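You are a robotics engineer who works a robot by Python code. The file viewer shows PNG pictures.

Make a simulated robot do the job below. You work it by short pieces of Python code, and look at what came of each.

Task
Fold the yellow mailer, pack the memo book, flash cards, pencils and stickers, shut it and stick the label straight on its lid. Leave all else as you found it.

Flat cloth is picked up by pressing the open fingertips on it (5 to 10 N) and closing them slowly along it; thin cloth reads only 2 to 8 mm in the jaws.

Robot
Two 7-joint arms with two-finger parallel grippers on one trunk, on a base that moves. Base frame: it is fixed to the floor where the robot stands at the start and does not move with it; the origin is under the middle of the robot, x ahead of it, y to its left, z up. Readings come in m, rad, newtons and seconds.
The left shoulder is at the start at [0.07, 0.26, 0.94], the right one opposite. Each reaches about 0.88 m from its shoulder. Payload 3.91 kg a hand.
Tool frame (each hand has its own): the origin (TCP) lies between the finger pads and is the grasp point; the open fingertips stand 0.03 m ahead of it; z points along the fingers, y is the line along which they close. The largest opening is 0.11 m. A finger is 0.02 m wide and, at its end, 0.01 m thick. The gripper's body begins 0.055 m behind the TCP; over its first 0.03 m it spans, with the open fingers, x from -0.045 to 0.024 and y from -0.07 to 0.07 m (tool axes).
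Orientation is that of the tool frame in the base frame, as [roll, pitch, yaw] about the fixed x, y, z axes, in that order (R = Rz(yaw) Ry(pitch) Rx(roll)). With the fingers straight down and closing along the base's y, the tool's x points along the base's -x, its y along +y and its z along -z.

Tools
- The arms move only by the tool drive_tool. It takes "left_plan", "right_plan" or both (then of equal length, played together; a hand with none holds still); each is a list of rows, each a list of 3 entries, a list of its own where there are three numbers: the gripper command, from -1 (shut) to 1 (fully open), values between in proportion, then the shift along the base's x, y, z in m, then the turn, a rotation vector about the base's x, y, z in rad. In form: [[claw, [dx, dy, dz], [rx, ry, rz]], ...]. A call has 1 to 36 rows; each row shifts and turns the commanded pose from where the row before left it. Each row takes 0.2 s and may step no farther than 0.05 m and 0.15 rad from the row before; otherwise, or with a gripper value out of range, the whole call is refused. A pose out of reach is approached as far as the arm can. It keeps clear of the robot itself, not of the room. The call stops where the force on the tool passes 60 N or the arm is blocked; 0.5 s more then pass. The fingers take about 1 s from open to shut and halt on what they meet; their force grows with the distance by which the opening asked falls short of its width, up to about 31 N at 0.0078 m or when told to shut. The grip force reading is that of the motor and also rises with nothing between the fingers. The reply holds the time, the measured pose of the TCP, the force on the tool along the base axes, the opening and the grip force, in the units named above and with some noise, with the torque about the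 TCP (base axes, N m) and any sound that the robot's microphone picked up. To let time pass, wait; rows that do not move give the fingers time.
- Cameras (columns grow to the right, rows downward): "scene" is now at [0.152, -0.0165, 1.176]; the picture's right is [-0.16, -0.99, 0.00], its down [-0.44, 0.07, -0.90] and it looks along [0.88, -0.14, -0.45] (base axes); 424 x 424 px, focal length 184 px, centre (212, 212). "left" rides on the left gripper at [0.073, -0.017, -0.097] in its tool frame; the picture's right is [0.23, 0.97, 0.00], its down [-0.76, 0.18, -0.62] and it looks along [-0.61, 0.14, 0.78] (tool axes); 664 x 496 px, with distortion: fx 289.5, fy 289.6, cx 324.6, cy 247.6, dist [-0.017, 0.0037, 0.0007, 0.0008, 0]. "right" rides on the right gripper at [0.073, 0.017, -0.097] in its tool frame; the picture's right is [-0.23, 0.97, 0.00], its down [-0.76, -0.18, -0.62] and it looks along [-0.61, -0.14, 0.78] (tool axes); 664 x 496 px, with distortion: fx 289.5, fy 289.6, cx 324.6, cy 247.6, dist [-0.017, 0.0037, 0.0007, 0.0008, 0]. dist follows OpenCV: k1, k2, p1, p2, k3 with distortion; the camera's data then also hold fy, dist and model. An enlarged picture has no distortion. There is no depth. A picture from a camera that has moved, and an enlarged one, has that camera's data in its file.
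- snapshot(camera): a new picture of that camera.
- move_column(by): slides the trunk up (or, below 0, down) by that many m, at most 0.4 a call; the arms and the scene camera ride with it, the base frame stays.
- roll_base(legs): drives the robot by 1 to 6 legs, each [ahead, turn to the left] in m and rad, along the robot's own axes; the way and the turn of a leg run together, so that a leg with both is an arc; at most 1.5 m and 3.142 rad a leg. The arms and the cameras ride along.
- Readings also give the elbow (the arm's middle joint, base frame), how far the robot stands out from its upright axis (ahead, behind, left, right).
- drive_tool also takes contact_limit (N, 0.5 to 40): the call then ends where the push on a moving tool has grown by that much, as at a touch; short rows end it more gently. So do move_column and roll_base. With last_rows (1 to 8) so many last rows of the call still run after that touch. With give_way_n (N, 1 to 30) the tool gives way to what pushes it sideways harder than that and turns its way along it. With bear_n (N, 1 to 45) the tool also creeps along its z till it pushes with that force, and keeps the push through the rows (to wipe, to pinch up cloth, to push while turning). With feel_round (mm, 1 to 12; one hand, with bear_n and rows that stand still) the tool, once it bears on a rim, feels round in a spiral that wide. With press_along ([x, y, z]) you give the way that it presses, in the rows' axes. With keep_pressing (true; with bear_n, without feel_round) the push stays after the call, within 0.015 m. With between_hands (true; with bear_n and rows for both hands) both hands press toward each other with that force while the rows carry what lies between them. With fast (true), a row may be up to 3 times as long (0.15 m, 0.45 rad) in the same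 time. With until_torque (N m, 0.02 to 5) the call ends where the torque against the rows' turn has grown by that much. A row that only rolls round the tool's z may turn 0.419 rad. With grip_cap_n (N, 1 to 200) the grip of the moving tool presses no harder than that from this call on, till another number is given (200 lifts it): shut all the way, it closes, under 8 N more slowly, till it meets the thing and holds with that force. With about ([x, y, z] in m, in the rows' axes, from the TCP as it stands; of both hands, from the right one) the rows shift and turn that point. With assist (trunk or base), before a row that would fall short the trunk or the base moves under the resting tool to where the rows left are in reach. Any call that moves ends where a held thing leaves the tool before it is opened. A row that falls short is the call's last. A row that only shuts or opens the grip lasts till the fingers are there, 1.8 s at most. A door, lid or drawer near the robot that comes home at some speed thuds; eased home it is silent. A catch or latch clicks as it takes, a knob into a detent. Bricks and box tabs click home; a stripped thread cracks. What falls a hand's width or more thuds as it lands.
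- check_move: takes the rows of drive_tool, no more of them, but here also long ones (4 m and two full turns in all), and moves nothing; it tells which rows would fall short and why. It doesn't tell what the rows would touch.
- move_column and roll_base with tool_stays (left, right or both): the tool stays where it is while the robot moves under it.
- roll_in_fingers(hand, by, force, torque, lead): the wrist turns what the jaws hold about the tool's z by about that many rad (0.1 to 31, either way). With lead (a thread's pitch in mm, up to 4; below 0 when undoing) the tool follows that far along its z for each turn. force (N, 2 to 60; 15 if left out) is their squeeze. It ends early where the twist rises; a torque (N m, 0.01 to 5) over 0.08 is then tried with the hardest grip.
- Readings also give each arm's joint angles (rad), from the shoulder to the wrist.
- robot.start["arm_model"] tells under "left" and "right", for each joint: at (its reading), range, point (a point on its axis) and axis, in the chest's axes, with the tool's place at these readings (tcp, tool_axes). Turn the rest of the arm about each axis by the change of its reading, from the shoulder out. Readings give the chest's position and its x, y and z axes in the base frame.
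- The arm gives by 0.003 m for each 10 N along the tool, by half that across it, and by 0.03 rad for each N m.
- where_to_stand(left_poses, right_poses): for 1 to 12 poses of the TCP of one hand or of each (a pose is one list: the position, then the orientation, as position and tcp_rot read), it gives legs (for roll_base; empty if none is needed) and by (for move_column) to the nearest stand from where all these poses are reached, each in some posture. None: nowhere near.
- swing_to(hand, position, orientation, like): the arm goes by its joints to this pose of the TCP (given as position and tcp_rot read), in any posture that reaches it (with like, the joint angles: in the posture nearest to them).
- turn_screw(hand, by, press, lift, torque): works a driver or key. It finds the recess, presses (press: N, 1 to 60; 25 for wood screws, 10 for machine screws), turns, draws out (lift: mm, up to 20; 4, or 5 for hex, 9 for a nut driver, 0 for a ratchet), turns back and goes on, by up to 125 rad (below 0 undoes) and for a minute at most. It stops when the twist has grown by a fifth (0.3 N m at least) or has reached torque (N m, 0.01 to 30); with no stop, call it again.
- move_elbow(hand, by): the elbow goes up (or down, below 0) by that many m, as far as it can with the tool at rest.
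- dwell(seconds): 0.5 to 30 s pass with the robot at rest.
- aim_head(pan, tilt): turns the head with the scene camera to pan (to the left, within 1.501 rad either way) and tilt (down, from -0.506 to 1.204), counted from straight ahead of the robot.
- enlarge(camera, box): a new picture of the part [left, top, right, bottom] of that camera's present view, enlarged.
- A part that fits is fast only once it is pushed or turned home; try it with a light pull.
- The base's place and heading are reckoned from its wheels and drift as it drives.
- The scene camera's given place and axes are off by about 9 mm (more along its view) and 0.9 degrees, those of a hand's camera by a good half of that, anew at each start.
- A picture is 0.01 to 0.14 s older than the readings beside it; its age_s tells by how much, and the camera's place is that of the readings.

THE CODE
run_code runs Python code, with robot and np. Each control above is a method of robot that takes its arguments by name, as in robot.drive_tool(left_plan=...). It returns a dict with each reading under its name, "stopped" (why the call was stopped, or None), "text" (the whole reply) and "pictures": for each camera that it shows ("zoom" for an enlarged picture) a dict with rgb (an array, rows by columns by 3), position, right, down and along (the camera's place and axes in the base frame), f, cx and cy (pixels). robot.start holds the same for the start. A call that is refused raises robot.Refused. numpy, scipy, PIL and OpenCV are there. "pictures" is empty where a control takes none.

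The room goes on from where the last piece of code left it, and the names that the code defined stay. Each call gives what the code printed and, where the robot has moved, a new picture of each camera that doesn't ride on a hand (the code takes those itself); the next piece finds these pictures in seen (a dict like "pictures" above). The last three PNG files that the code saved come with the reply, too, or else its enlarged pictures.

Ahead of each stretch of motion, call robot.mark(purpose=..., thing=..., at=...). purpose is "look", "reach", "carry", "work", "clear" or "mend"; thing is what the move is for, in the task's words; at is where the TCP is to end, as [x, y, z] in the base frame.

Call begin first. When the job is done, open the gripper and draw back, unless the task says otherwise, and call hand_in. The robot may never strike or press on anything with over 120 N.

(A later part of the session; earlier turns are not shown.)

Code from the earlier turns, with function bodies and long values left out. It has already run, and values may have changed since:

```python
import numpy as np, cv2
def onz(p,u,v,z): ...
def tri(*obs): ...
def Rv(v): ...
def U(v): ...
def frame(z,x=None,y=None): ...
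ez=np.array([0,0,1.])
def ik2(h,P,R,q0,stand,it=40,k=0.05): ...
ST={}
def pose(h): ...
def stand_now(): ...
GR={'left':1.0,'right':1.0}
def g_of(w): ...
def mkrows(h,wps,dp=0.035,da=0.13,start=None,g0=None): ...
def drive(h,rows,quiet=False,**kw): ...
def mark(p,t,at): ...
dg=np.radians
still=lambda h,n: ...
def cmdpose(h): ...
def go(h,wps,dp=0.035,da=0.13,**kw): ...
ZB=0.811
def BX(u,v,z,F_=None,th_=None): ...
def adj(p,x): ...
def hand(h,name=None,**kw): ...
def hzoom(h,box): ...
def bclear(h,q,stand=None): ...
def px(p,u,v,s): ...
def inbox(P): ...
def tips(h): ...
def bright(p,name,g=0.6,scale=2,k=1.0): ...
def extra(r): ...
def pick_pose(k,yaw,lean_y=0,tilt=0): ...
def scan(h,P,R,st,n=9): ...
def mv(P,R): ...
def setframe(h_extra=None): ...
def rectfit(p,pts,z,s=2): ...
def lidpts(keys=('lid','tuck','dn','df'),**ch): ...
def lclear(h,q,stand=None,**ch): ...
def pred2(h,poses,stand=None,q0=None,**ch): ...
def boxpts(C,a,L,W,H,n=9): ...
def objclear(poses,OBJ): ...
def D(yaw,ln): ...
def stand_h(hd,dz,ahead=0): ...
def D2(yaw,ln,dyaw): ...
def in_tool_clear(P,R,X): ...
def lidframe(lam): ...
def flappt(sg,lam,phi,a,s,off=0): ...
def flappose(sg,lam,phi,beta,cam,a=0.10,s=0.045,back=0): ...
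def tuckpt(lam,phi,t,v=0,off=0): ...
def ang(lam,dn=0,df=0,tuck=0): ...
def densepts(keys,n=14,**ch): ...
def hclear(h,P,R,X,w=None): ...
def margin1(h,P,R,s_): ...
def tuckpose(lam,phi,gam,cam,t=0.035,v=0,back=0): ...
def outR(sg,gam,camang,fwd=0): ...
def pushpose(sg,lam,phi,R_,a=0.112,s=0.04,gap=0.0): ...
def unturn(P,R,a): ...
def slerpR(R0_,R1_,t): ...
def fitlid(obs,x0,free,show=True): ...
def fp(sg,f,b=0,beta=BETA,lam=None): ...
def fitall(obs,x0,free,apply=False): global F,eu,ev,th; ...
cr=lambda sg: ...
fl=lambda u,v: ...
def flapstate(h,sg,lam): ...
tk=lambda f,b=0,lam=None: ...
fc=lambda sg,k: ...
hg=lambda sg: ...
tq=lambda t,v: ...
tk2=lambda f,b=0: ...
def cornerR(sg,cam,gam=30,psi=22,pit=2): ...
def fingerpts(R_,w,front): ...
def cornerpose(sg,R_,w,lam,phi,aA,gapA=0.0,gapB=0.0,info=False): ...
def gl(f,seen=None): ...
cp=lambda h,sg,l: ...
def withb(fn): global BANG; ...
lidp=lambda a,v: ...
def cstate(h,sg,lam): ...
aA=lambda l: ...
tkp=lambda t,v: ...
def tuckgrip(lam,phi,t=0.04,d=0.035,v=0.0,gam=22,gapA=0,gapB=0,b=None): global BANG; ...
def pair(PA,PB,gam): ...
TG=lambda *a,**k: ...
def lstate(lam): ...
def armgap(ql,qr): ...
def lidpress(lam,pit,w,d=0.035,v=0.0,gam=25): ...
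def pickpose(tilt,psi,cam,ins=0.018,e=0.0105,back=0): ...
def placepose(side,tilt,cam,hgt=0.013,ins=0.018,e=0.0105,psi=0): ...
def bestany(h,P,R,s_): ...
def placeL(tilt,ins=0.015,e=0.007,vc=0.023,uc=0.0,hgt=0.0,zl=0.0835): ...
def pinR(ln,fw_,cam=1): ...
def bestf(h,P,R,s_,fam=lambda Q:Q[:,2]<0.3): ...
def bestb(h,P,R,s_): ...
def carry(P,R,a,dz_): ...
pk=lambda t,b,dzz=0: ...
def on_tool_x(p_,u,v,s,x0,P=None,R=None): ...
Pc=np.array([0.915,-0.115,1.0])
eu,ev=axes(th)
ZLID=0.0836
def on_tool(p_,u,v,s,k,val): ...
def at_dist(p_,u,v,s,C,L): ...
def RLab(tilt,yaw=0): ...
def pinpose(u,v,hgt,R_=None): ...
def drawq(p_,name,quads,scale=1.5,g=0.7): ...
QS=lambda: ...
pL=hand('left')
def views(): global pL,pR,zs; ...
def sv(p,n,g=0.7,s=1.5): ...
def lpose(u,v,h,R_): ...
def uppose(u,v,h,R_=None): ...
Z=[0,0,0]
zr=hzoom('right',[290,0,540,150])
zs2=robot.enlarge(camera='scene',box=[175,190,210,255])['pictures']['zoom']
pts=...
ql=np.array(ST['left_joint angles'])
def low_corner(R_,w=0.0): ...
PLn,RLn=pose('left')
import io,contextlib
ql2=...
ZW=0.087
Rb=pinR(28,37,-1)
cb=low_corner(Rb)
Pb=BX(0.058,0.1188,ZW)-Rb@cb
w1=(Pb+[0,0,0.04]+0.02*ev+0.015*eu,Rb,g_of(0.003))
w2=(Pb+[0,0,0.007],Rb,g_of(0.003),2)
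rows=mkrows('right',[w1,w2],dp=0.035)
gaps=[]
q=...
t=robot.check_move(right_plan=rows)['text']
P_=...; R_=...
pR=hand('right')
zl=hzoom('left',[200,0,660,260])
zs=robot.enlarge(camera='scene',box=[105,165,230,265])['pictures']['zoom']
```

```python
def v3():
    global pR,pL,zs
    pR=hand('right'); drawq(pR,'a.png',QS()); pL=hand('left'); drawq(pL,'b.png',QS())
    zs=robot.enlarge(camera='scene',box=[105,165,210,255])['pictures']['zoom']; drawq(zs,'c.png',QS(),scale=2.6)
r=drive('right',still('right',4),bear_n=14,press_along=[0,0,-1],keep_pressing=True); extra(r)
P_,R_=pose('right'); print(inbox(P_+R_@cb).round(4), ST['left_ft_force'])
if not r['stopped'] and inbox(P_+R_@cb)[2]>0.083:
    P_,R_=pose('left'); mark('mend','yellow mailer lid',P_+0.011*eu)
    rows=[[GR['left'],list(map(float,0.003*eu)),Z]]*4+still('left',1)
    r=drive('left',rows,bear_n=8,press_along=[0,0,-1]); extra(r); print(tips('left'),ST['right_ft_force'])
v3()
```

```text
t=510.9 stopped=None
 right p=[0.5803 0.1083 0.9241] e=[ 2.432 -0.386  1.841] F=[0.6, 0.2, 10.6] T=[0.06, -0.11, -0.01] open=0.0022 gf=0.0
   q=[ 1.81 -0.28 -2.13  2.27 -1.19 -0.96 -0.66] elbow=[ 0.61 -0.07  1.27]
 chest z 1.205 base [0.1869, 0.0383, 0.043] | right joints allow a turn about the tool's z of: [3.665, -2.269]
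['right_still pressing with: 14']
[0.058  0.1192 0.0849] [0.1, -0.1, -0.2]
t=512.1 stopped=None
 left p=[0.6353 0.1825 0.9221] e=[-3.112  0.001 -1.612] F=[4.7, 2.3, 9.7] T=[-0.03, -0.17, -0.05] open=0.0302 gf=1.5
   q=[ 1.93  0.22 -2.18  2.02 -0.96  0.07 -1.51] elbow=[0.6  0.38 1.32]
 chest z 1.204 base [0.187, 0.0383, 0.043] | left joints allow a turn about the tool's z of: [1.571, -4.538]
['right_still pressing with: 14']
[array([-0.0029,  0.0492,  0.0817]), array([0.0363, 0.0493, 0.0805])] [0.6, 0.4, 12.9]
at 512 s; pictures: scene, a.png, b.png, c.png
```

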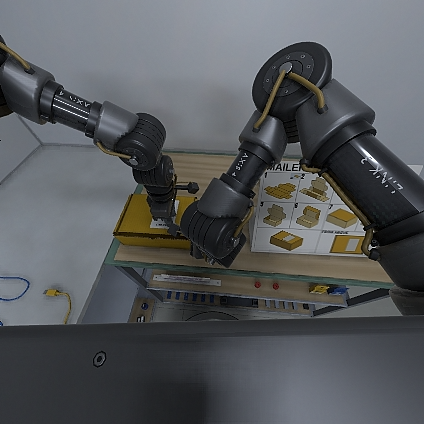

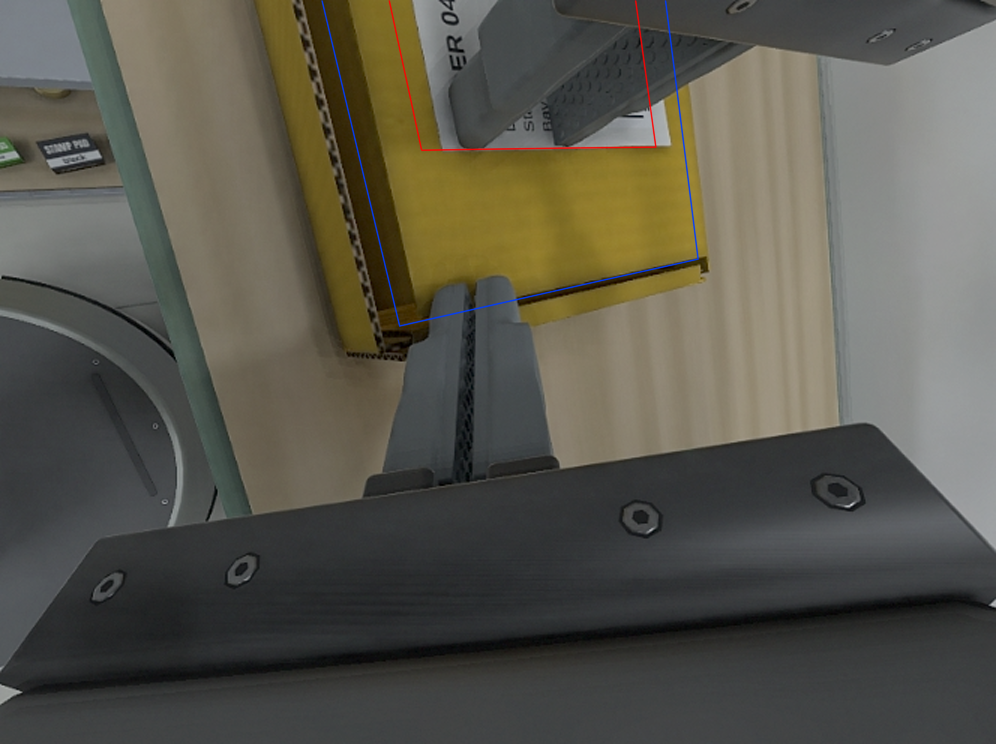

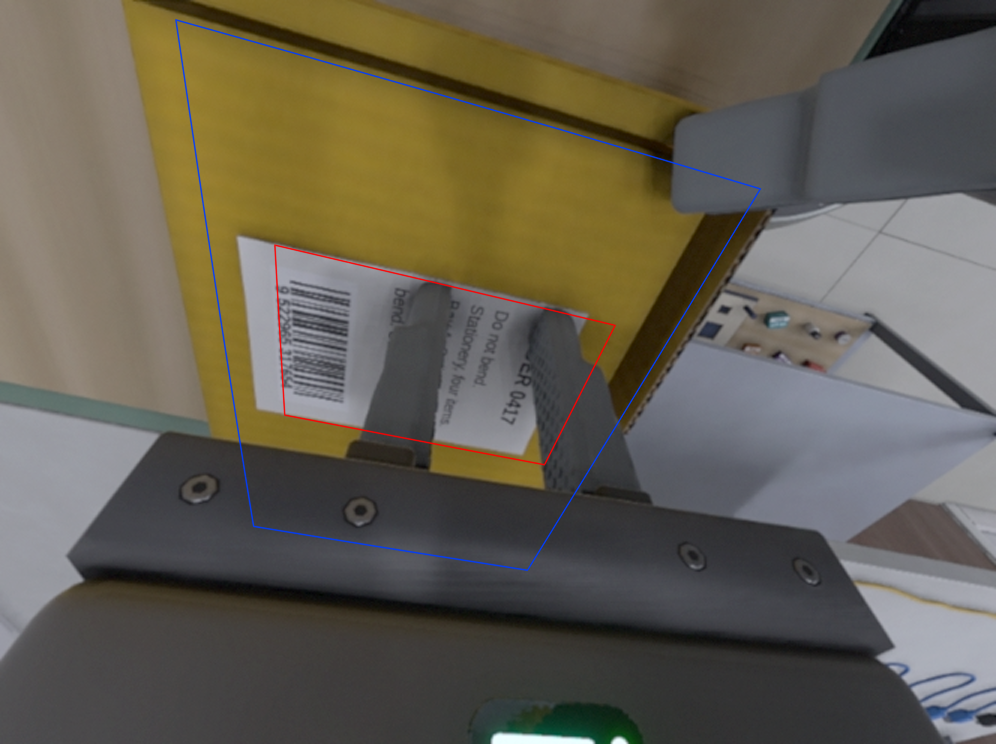

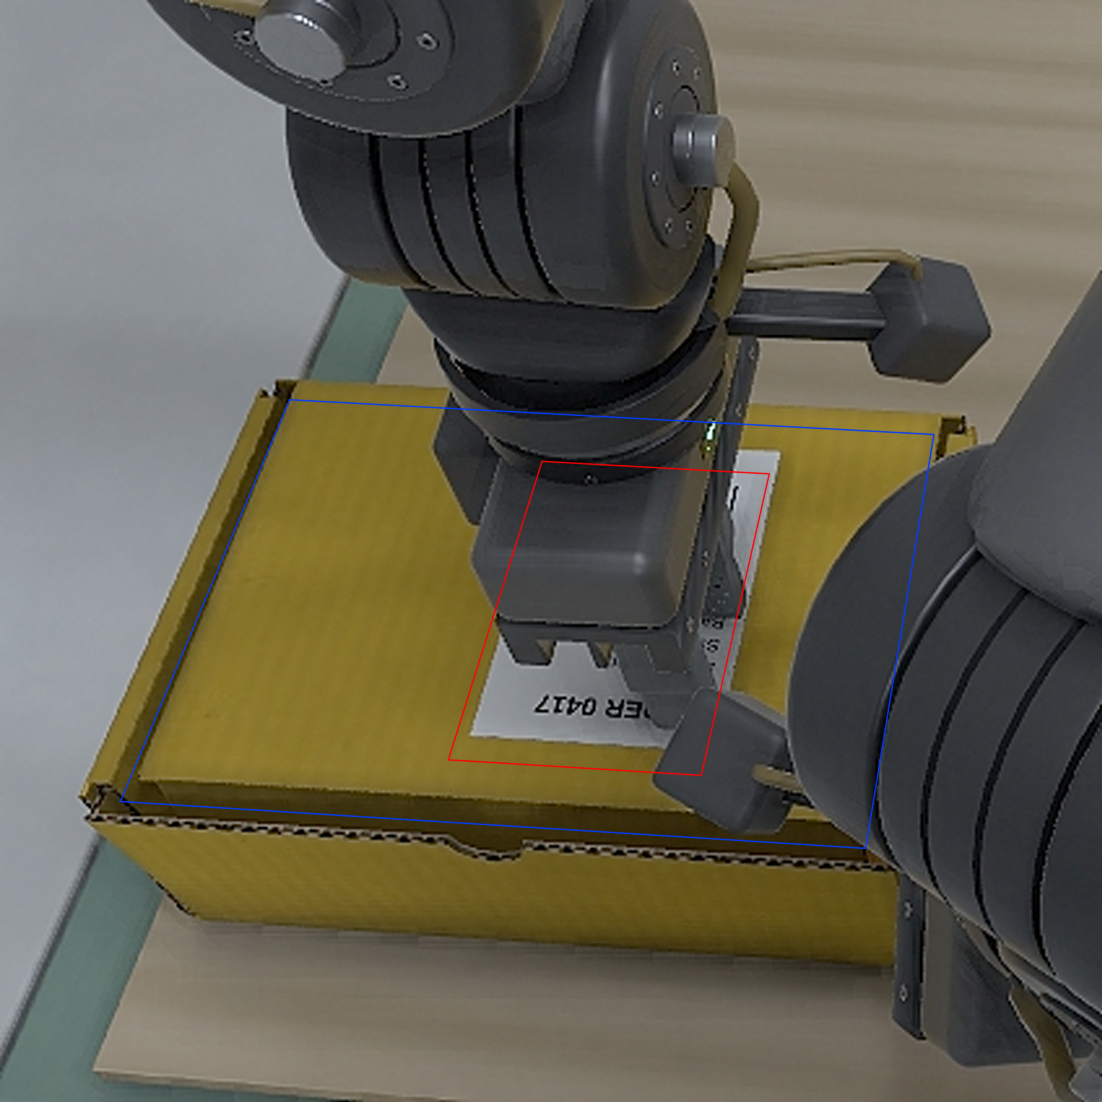

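```python
Rw=frame(-ez*np.cos(dg(15))+ev*np.sin(dg(15)),x=ev); print(Rw.round(2))
def wpose(u,v,h): return BX(u,v,ZLID+h)-Rw@[-0.008,0,0.0295],Rw
US=np.linspace(0.0345,-0.057,6); VS=(0.054,-0.012)
lane=[]
for i,u in enumerate(US):
    a,b=VS if i%2==0 else VS[::-1]; lane+=[(u,a),(u,b)]
qr=np.array(ST['right_joint angles']); q=np.array(ST['left_joint angles'])
for P_,R_ in [pose('left')]+[wpose(0.028,0.05,0.004)]+[wpose(u,v,0) for u,v in lane]:
    q,ep,er,_=ik2('left',P_,R_,q,stand_now(),it=40,k=0.01); print(inbox(P_).round(3),armgap(q,qr),round(ep,4))
```

```text
[[-0.04 -1.   -0.01]
 [-0.97  0.04 -0.26]
 [ 0.26  0.   -0.97]]
[0.018 0.049 0.111] (0.03, (np.int64(23), np.int64(21))) 0.0
[0.028 0.05  0.118] (0.045, (np.int64(21), np.int64(23))) 0.0
[0.034 0.054 0.114] (0.038, (np.int64(23), np.int64(21))) 0.0
[ 0.035 -0.012  0.114] (0.085, (np.int64(23), np.int64(23))) 0.0
[ 0.016 -0.012  0.114] (0.099, (np.int64(23), np.int64(21))) 0.0
[0.016 0.054 0.114] (0.051, (np.int64(23), np.int64(21))) 0.0
[-0.002  0.054  0.114] (0.064, (np.int64(21), np.int64(23))) 0.0
[-0.002 -0.012  0.114] (0.109, (np.int64(23), np.int64(21))) 0.0
[-0.02  -0.012  0.114] (0.121, (np.int64(23), np.int64(21))) 0.0
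[-0.02   0.054  0.114] (0.079, (np.int64(21), np.int64(23))) 0.0
[-0.039  0.054  0.114] (0.089, (np.int64(21), np.int64(21))) 0.0
[-0.039 -0.012  0.114] (0.133, (np.int64(23), np.int64(21))) 0.0
[-0.057 -0.012  0.114] (0.146, (np.int64(23), np.int64(21))) 0.0
[-0.057  0.054  0.114] (0.098, (np.int64(21), np.int64(21))) 0.0
at 512 s; pictures: none, as the robot has not moved
```

```python
gw=g_of(0.003)
mark('work','label',wpose(*lane[3],0)[0])
P_,R_=pose('left')
r=go('left',[(P_+[0,0,0.004],R_,None,1),(*wpose(*lane[0],0.002),gw,3)]); extra(r); print(tips('left'))
def lanerows(pts,n=4):
    rows=[]
    for a,b in zip(pts[:-1],pts[1:]):
        d=BX(*b,0)-BX(*a,0); k=n if np.linalg.norm(d)>0.03 else 1
        rows+=[[gw,list(map(float,d/k)),Z]]*k
    return rows
r=drive('left',still('left',3)+lanerows(lane[:4])+still('left',1),bear_n=7,press_along=[0,0,-1]); extra(r); print(tips('left'),ST['right_ft_force'])
v3()
```

```text
t=514.1 stopped=None
 left p=[0.6177 0.1815 0.9265] e=[ 3.134 -0.264 -1.617] F=[-0.1, 0.8, -1.5] T=[-0.01, -0.02, -0.04] open=0.0020 gf=0.1
   q=[ 1.87  0.44 -2.13  2.1  -0.8   0.06 -1.63] elbow=[0.58 0.45 1.3 ]
 chest z 1.204 base [0.1869, 0.0383, 0.043] | left joints allow a turn about the tool's z of: [1.396, -4.712]
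['right_still pressing with: 14']
[array([0.0299, 0.0589, 0.0865]), array([0.0409, 0.0589, 0.0866])]
t=517.2 stopped=stopped in row 13 (left hand): the force on the tool passed its limit at 74 N (the readings are from after the stop); the commanded pose is now the measured one
 left p=[0.6356 0.1918 0.9234] e=[ 3.135 -0.256 -1.618] F=[0.2, -1.1, 3.0] T=[0.02, -0.02, -0.02] open=0.0021 gf=0.0
   q=[ 1.86  0.46 -2.11  2.03 -0.84  0.09 -1.7 ] elbow=[0.58 0.46 1.28]
 chest z 1.204 base [0.1869, 0.0383, 0.043] | left joints allow a turn about the tool's z of: [1.396, -4.712] | stops so far: 1, the hardest at 74 N | stopped in row 13 (left hand): the force on the tool passed its limit at 74 N (the readings are from after the stop); the commanded pose is now the measured one
['stops so far: 1, the hardest at 74 N']
[array([0.0123, 0.0476, 0.0833]), array([0.0234, 0.0476, 0.0834])] [-1.6, -0.6, 5.9]
at 517 s; hardest force stop 74 N; pictures: scene, a.png, b.png, c.png
```

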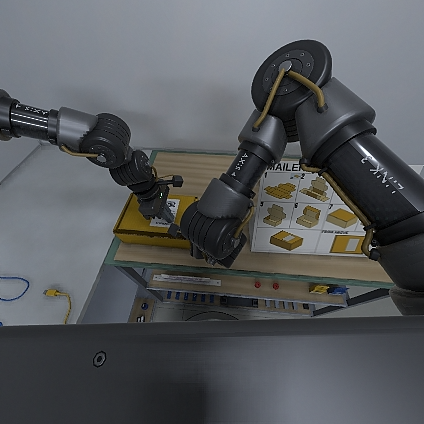

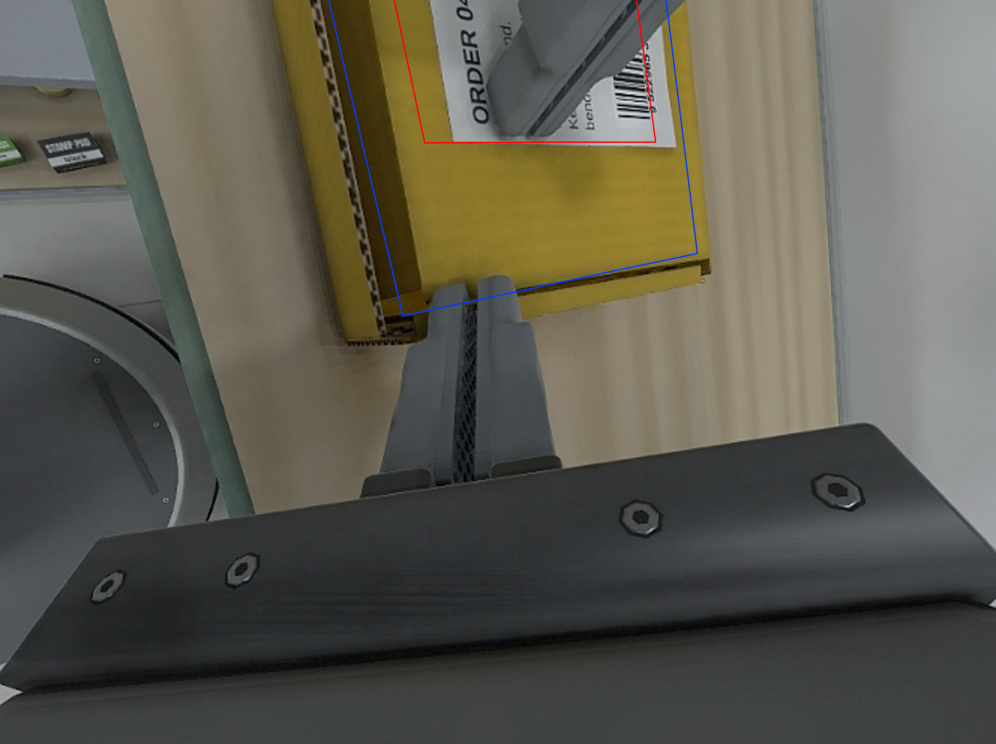

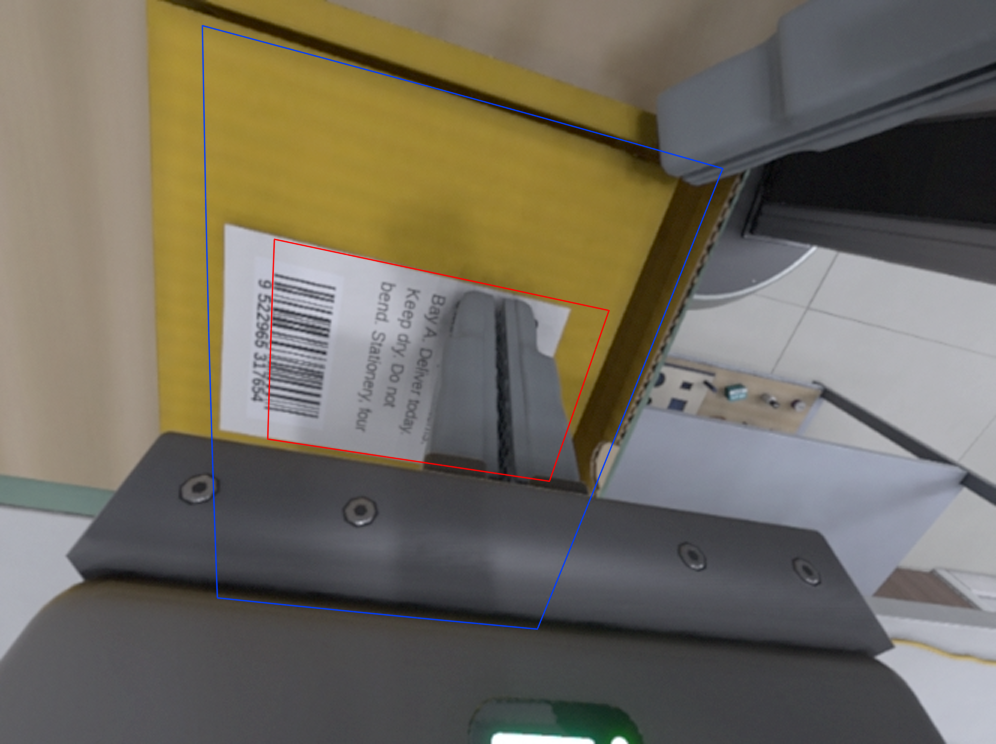

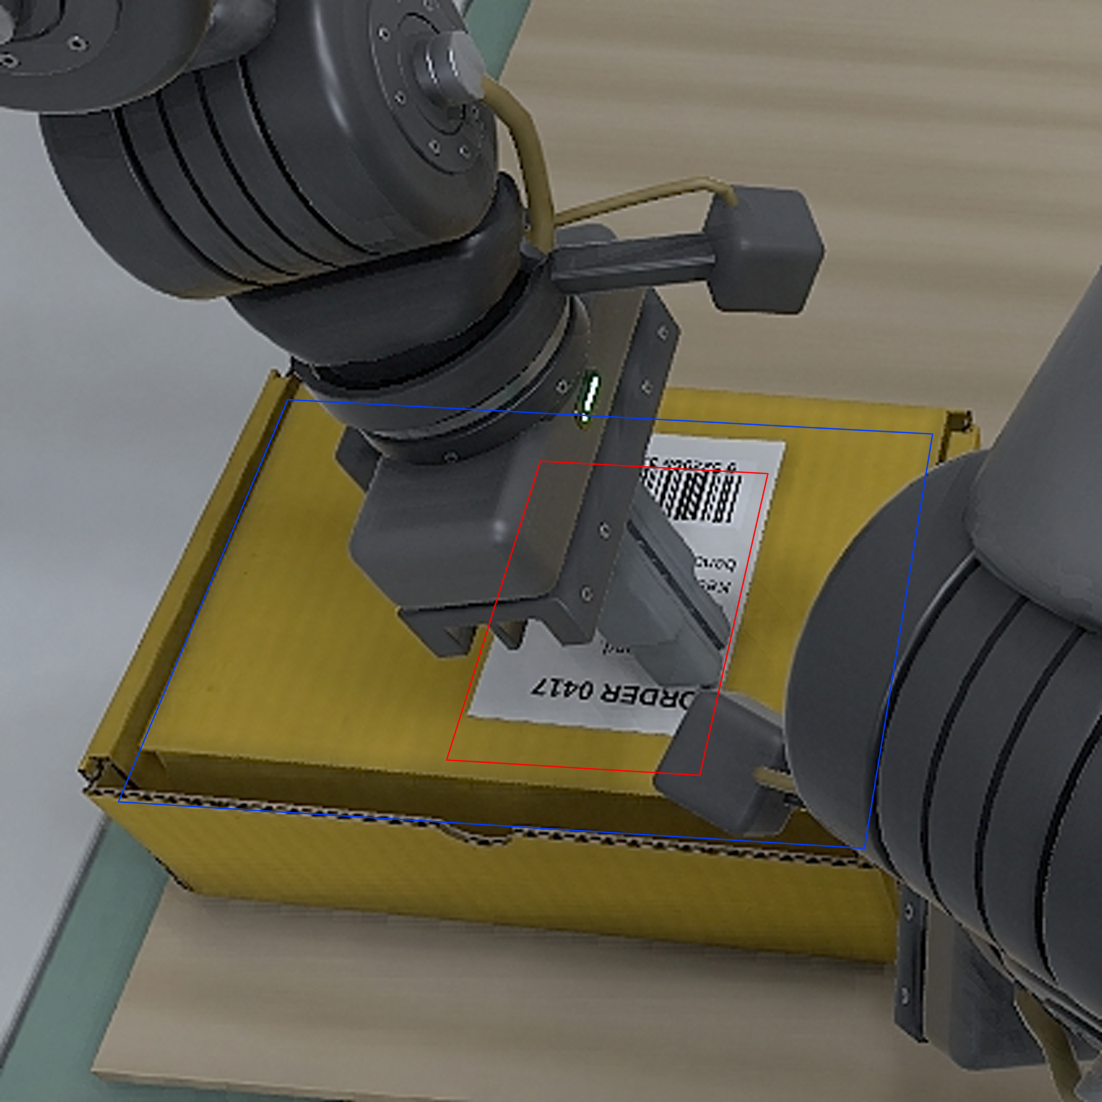

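```python
print(r['text'])
zl=hzoom('left',[90,60,470,340]); bright(zl,'a.png',g=0.75,scale=2)
zr=hzoom('right',[190,0,500,240]); bright(zr,'b.png',g=0.75,scale=2)
zs2=robot.enlarge(camera='scene',box=[108,190,168,250])['pictures']['zoom']; bright(zs2,'c.png',g=0.75,scale=2.4)
```

```text
clock: 517.2
left_position: [0.6356, 0.1918, 0.9234]
left_tcp_rot: [3.135, -0.256, -1.618]
left_ft_force: [0.2, -1.1, 3.0]
left_ft_torque: [0.02, -0.02, -0.02]
left_opening: 0.0021
left_gripper_force: 0.0
left_joint angles: [1.855, 0.456, -2.114, 2.033, -0.838, 0.094, -1.696]
left_elbow: [0.579, 0.4587, 1.284]
right_position: [0.5783, 0.107, 0.9243]
right_tcp_rot: [2.429, -0.385, 1.842]
right_ft_force: [-1.6, -0.6, 5.9]
right_ft_torque: [0.02, -0.03, 0.01]
right_opening: 0.0028
right_gripper_force: 0.0
right_joint angles: [1.813, -0.284, -2.135, 2.276, -1.199, -0.963, -0.637]
right_elbow: [0.6126, -0.0717, 1.2747]
left joints allow a turn about the tool's z of: [1.396, -4.712]
trunk travel left (down, up): [-0.714, 0.226]
robot x, y, heading: [0.1869, 0.0383, 0.043]
stands out: [0.518, 0.284, 0.478, 0.331]
chest position: [0.1852, 0.0386, 1.2039]
chest axes: [[0.999, 0.0453, 0.0007], [-0.0453, 0.999, 0.0002], [-0.0007, -0.0002, 1.0]]
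head pan, tilt: [-0.019, 0.951]
stops so far: 1, the hardest at 74 N
stopped in row 13 (left hand): the force on the tool passed its limit at 74 N (the readings are from after the stop); the commanded pose is now the measured one
at 517 s; pictures: a.png, b.png, c.png
```

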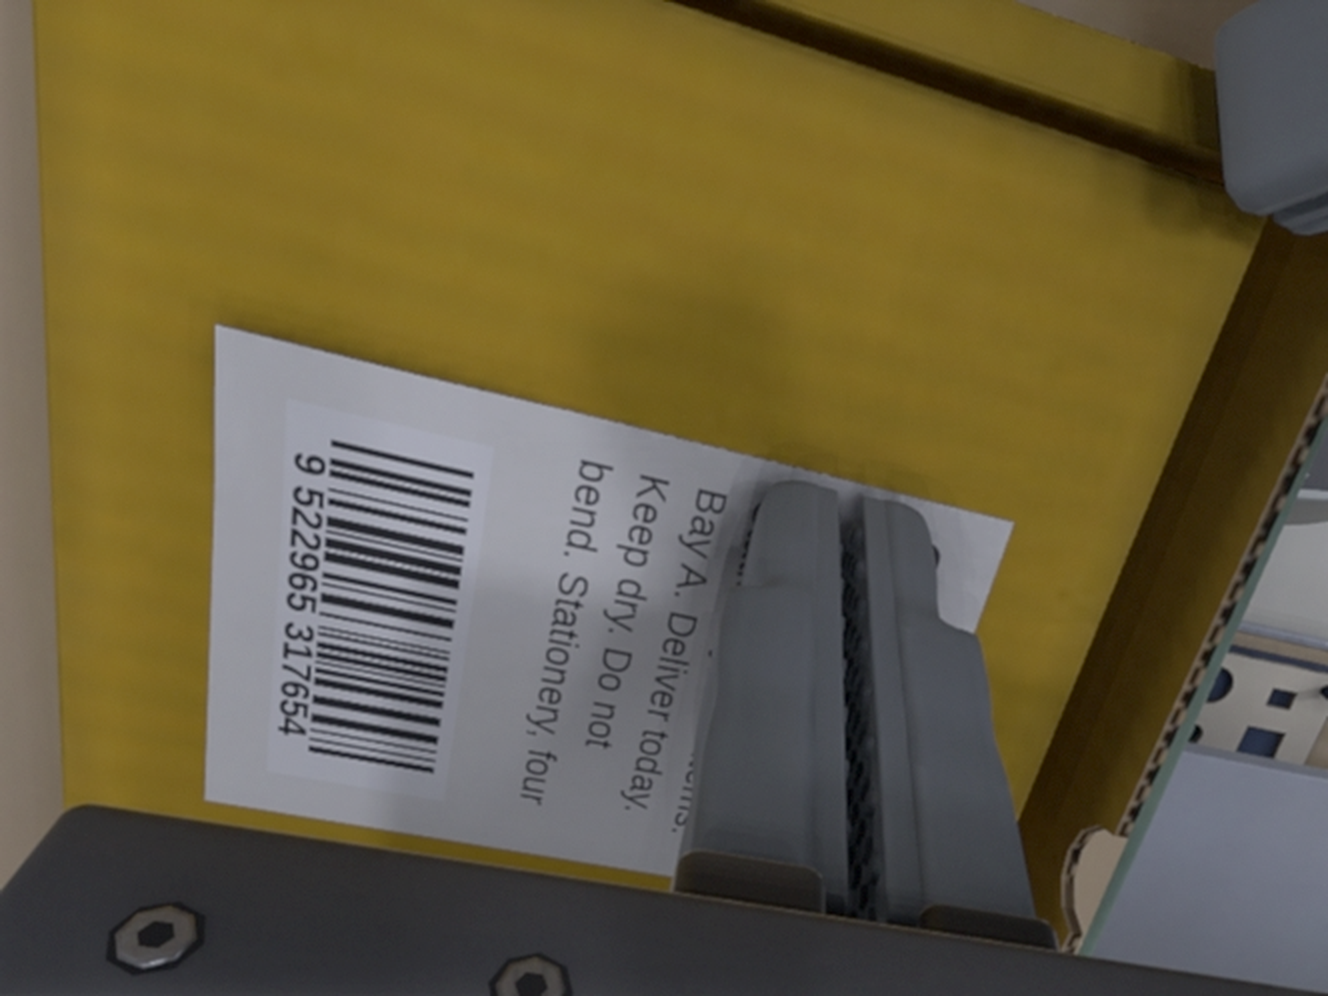

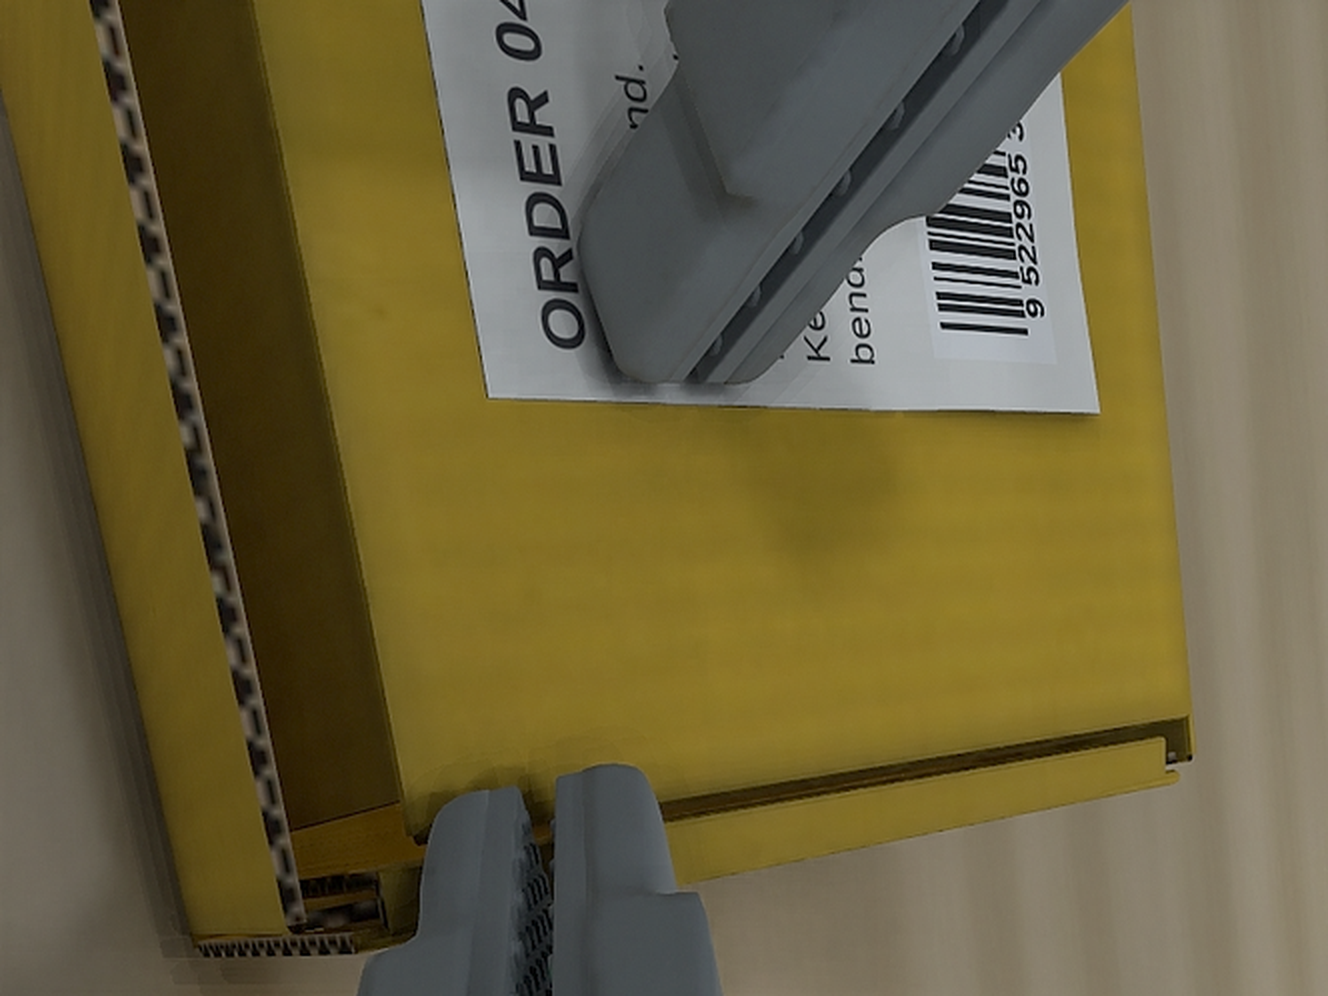

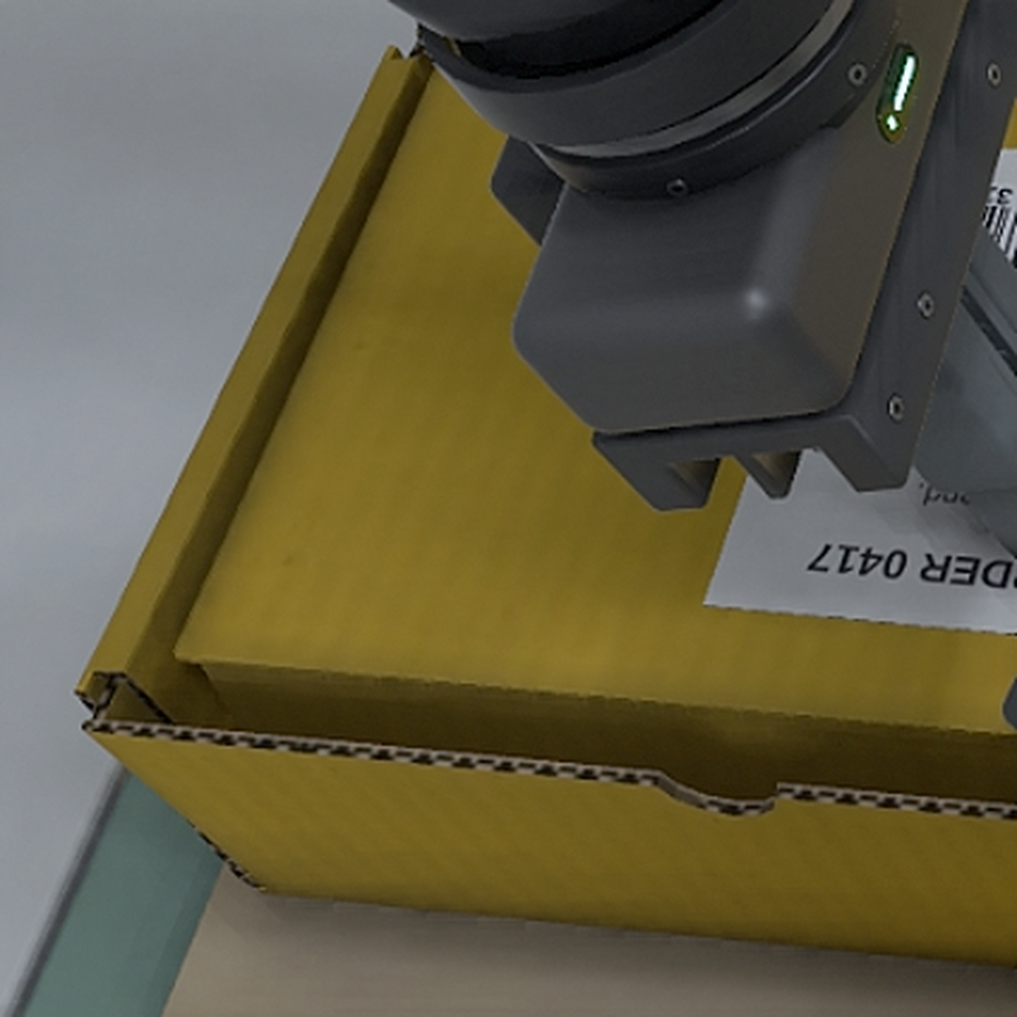

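```python
zz=ZB+0.083
Lc={k:onz(*px(zl,u,v,2),zz) for k,(u,v) in {'fr':(216,325),'fl':(205,800),'nr':(1013,522)}.items()}
for k in Lc: print(k,inbox(Lc[k]).round(4))
for k,(u,v) in {'fr':(1099,413),'nr':(489,398),'lid back right':(1190,717),'lid front right':(412,840)}.items(): print('R',k,inbox(onz(*px(zr,u,v,2),zz)).round(4))
for k,(u,v) in {'back1':(35,20),'back2':(65,800),'front1':(1268,225),'front2':(1018,820),'side1':(680,5),'side2':(1220,185)}.items(): print('L',k,inbox(onz(*px(zl,u,v,2),zz)).round(4))
a=U(Lc['nr']-Lc['fr']); b=U(Lc['fr']-Lc['fl']); print(np.degrees(np.arctan2(a@ev,a@eu)),np.degrees(np.arctan2(-b@eu,b@ev)))
```

```text
fr [-0.0719  0.0592  0.083 ]
fl [-0.0745 -0.0176  0.083 ]
nr [0.0434 0.0554 0.083 ]
R fr [-0.0725  0.0605  0.083 ]
R nr [0.0458 0.0577 0.083 ]
R lid back right [-0.0887  0.1139  0.083 ]
R lid front right [0.0687 0.1076 0.083 ]
L back1 [-0.092   0.0904  0.083 ]
L back2 [-0.096  -0.0216  0.083 ]
L front1 [0.0658 0.1034 0.083 ]
L front2 [0.0607 0.0036 0.083 ]
L side1 [-0.0174  0.1099  0.083 ]
L side2 [0.0572 0.1065 0.083 ]
-1.8783751960685362 -1.9463414056599115
at 517 s; pictures: none, as the robot has not moved
```

```python
Lo=(Lc['fl']+Lc['nr'])/2+0.0004*eu+0.0007*ev; la=U(Lc['nr']-Lc['fr']); lb=U(np.cross(ez,la)); lb=lb*np.sign(lb@ev)
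Rd=frame(-ez,x=lb); gd=g_of(0.011)
def dpose(a,b,z): P=Lo+a*la+b*lb; P[2]=ZB+z+0.030; return P
zsurf={0.001:0.0825,-0.039:0.0832}
def dab(a,b,first=False,depth=0.0028):
    global Pc
    top=dpose(a,b,zsurf[a]+0.004); bot=dpose(a,b,zsurf[a]-depth)
    up=Pc.copy(); up[2]=max(top[2],Pc[2]+0.003 if first else 0)
    rows=mkrows('left',[(up,None,None,1),(top,Rd,gd,3 if first else 1),(bot,Rd,gd,2),(bot,Rd,gd,1)],start=(Pc,pose('left')[1] if first else Rd))
    mark('work','label',dpose(a,b,zsurf[a]))
    r=drive('left',rows,quiet=True); Pc=bot
    print(a,b,'t',r['clock'],r['stopped'],ST['left_ft_force'],ST['left_ft_torque'],[t.tolist() for t in tips('left')]); return r
Pc=cmdpose('left')[0]
r=dab(0.001,0.028,first=True)
```

```text
0.001 0.028 t 518.7 None [0.0, 2.1, 4.1] [0.05, -0.04, 0.03] [[-0.0246, 0.0487, 0.0824], [-0.0044, 0.0481, 0.0824]]
at 519 s; pictures: scene
```

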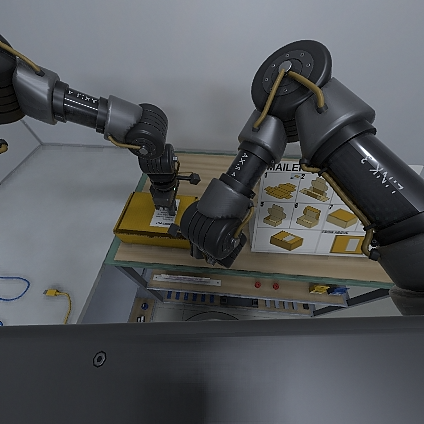

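```python
r=drive('left',[[gd,[0,0,-0.002],Z],[gd,Z,Z]],quiet=True); Pc=Pc+[0,0,-0.002]; print(r['stopped'],ST['left_ft_force'],[t.tolist() for t in tips('left')])
if not r['stopped'] and ST['left_ft_force'][2]<14:
    for b in (0.009,-0.009,-0.028):
        r=dab(0.001,b,depth=0.0048)
        if r['stopped'] or ST['left_ft_force'][2]>16: break
v3()
```

```text
None [-1.0, 1.7, 9.4] [[-0.0247, 0.0488, 0.0823], [-0.0045, 0.0482, 0.0823]]
0.001 0.009 t 520.3 None [-0.9, 1.5, 9.5] [-0.02, -0.1, 0.04] [[-0.0248, 0.0291, 0.0818], [-0.0045, 0.0285, 0.0818]]
0.001 -0.009 t 521.4 None [-0.6, -0.2, 8.2] [-0.06, -0.11, 0.01] [[-0.0252, 0.011, 0.0817], [-0.0051, 0.0103, 0.0817]]
0.001 -0.028 t 522.5 None [-0.1, 1.5, 7.0] [0.02, -0.08, 0.0] [[-0.0263, -0.0079, 0.082], [-0.0062, -0.0085, 0.082]]
at 523 s; pictures: scene, a.png, b.png, c.png
```

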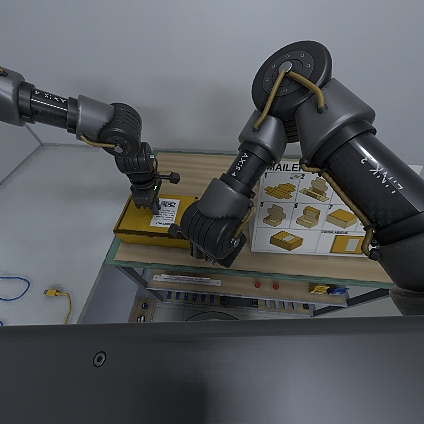

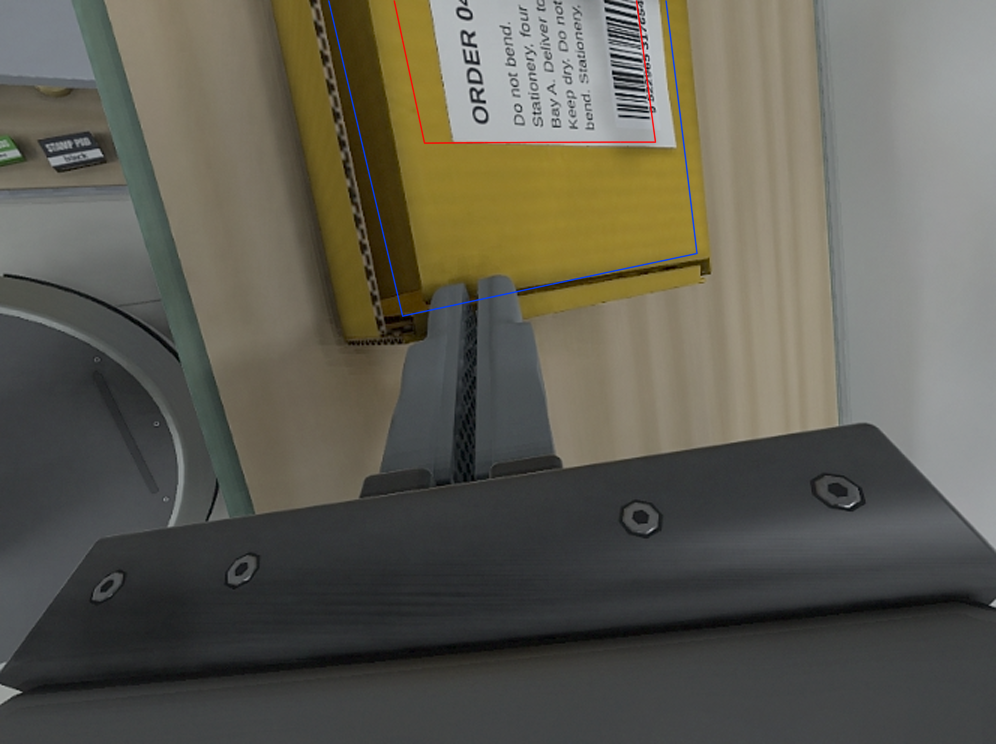

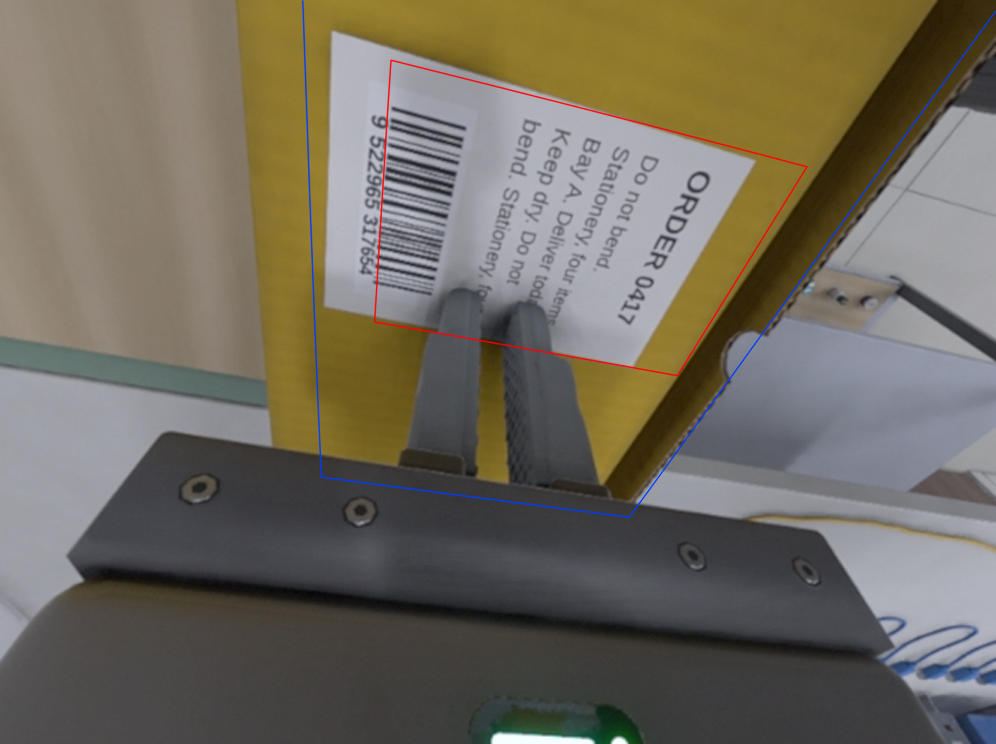

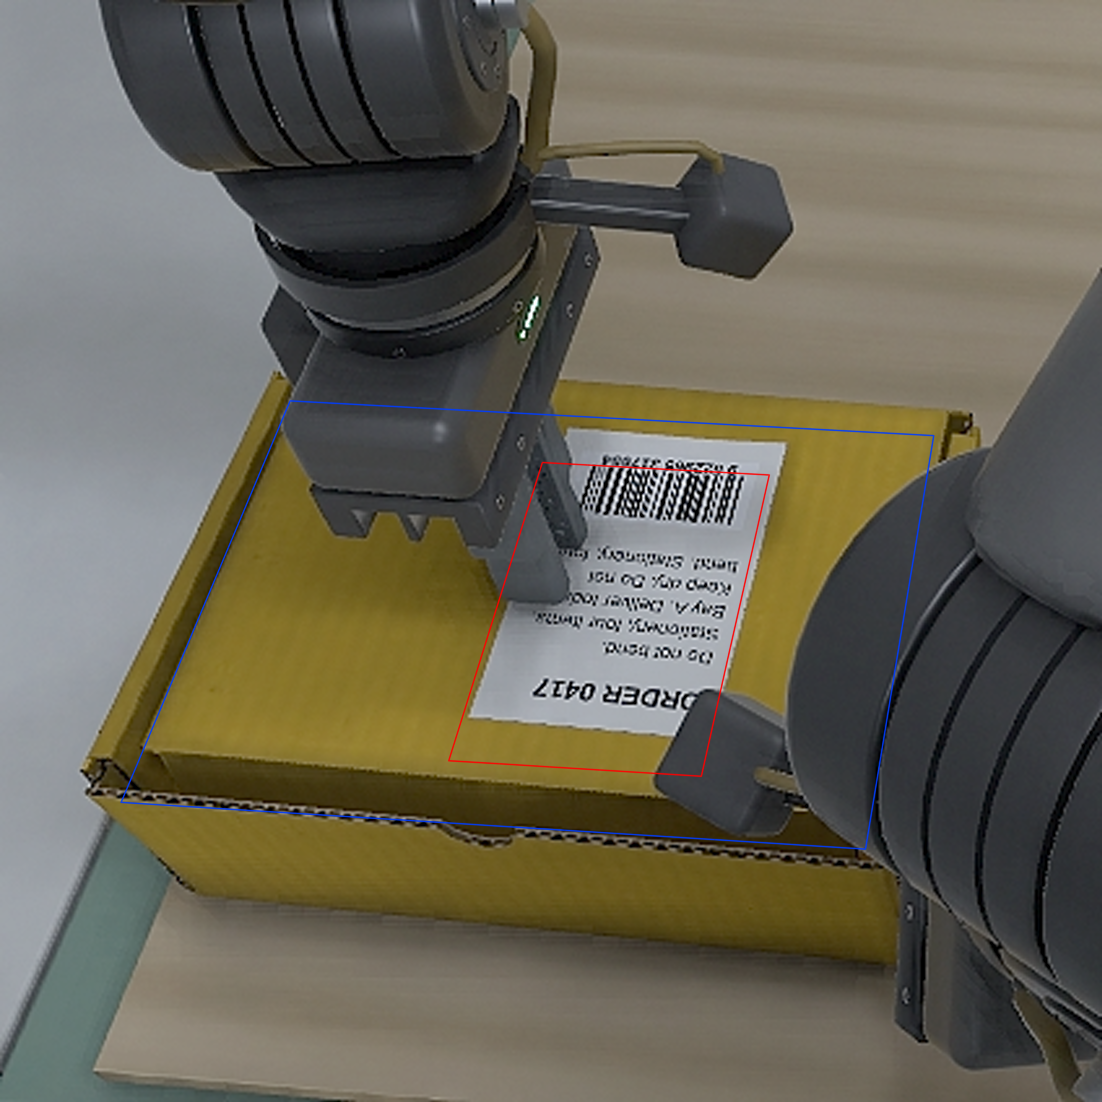

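```python
zsurf[-0.040]=0.0832
for b in (-0.028,-0.009,0.009,0.028):
    r=dab(-0.040,b,depth=0.0052)
    if r['stopped'] or ST['left_ft_force'][2]>17: break
zl=hzoom('left',[100,0,560,345]); bright(zl,'a.png',g=0.75,scale=2)
zr=hzoom('right',[190,0,500,240]); bright(zr,'b.png',g=0.75,scale=2)
zs=robot.enlarge(camera='scene',box=[105,165,210,255])['pictures']['zoom']; drawq(zs,'c.png',QS(),scale=2.6)
print(ST['right_ft_force'])
```

```text
-0.04 -0.028 t 523.8 None [-0.6, 1.9, 10.0] [-0.01, -0.06, -0.02] [[-0.0675, -0.0062, 0.0834], [-0.0476, -0.0068, 0.0834]]
-0.04 -0.009 t 524.9 None [0.0, -0.7, 10.2] [-0.03, -0.09, -0.02] [[-0.0659, 0.0128, 0.0832], [-0.0458, 0.0122, 0.0832]]
-0.04 0.009 t 526.0 None [0.5, -1.7, 7.8] [-0.08, -0.13, 0.0] [[-0.0661, 0.0316, 0.0835], [-0.0459, 0.0309, 0.0835]]
-0.04 0.028 t 527.1 None [0.5, -0.3, 11.6] [-0.02, -0.1, -0.03] [[-0.0665, 0.0496, 0.0833], [-0.0463, 0.049, 0.0833]]
[-0.3, -0.3, 2.7]
at 527 s; pictures: scene, a.png, b.png, c.png
```

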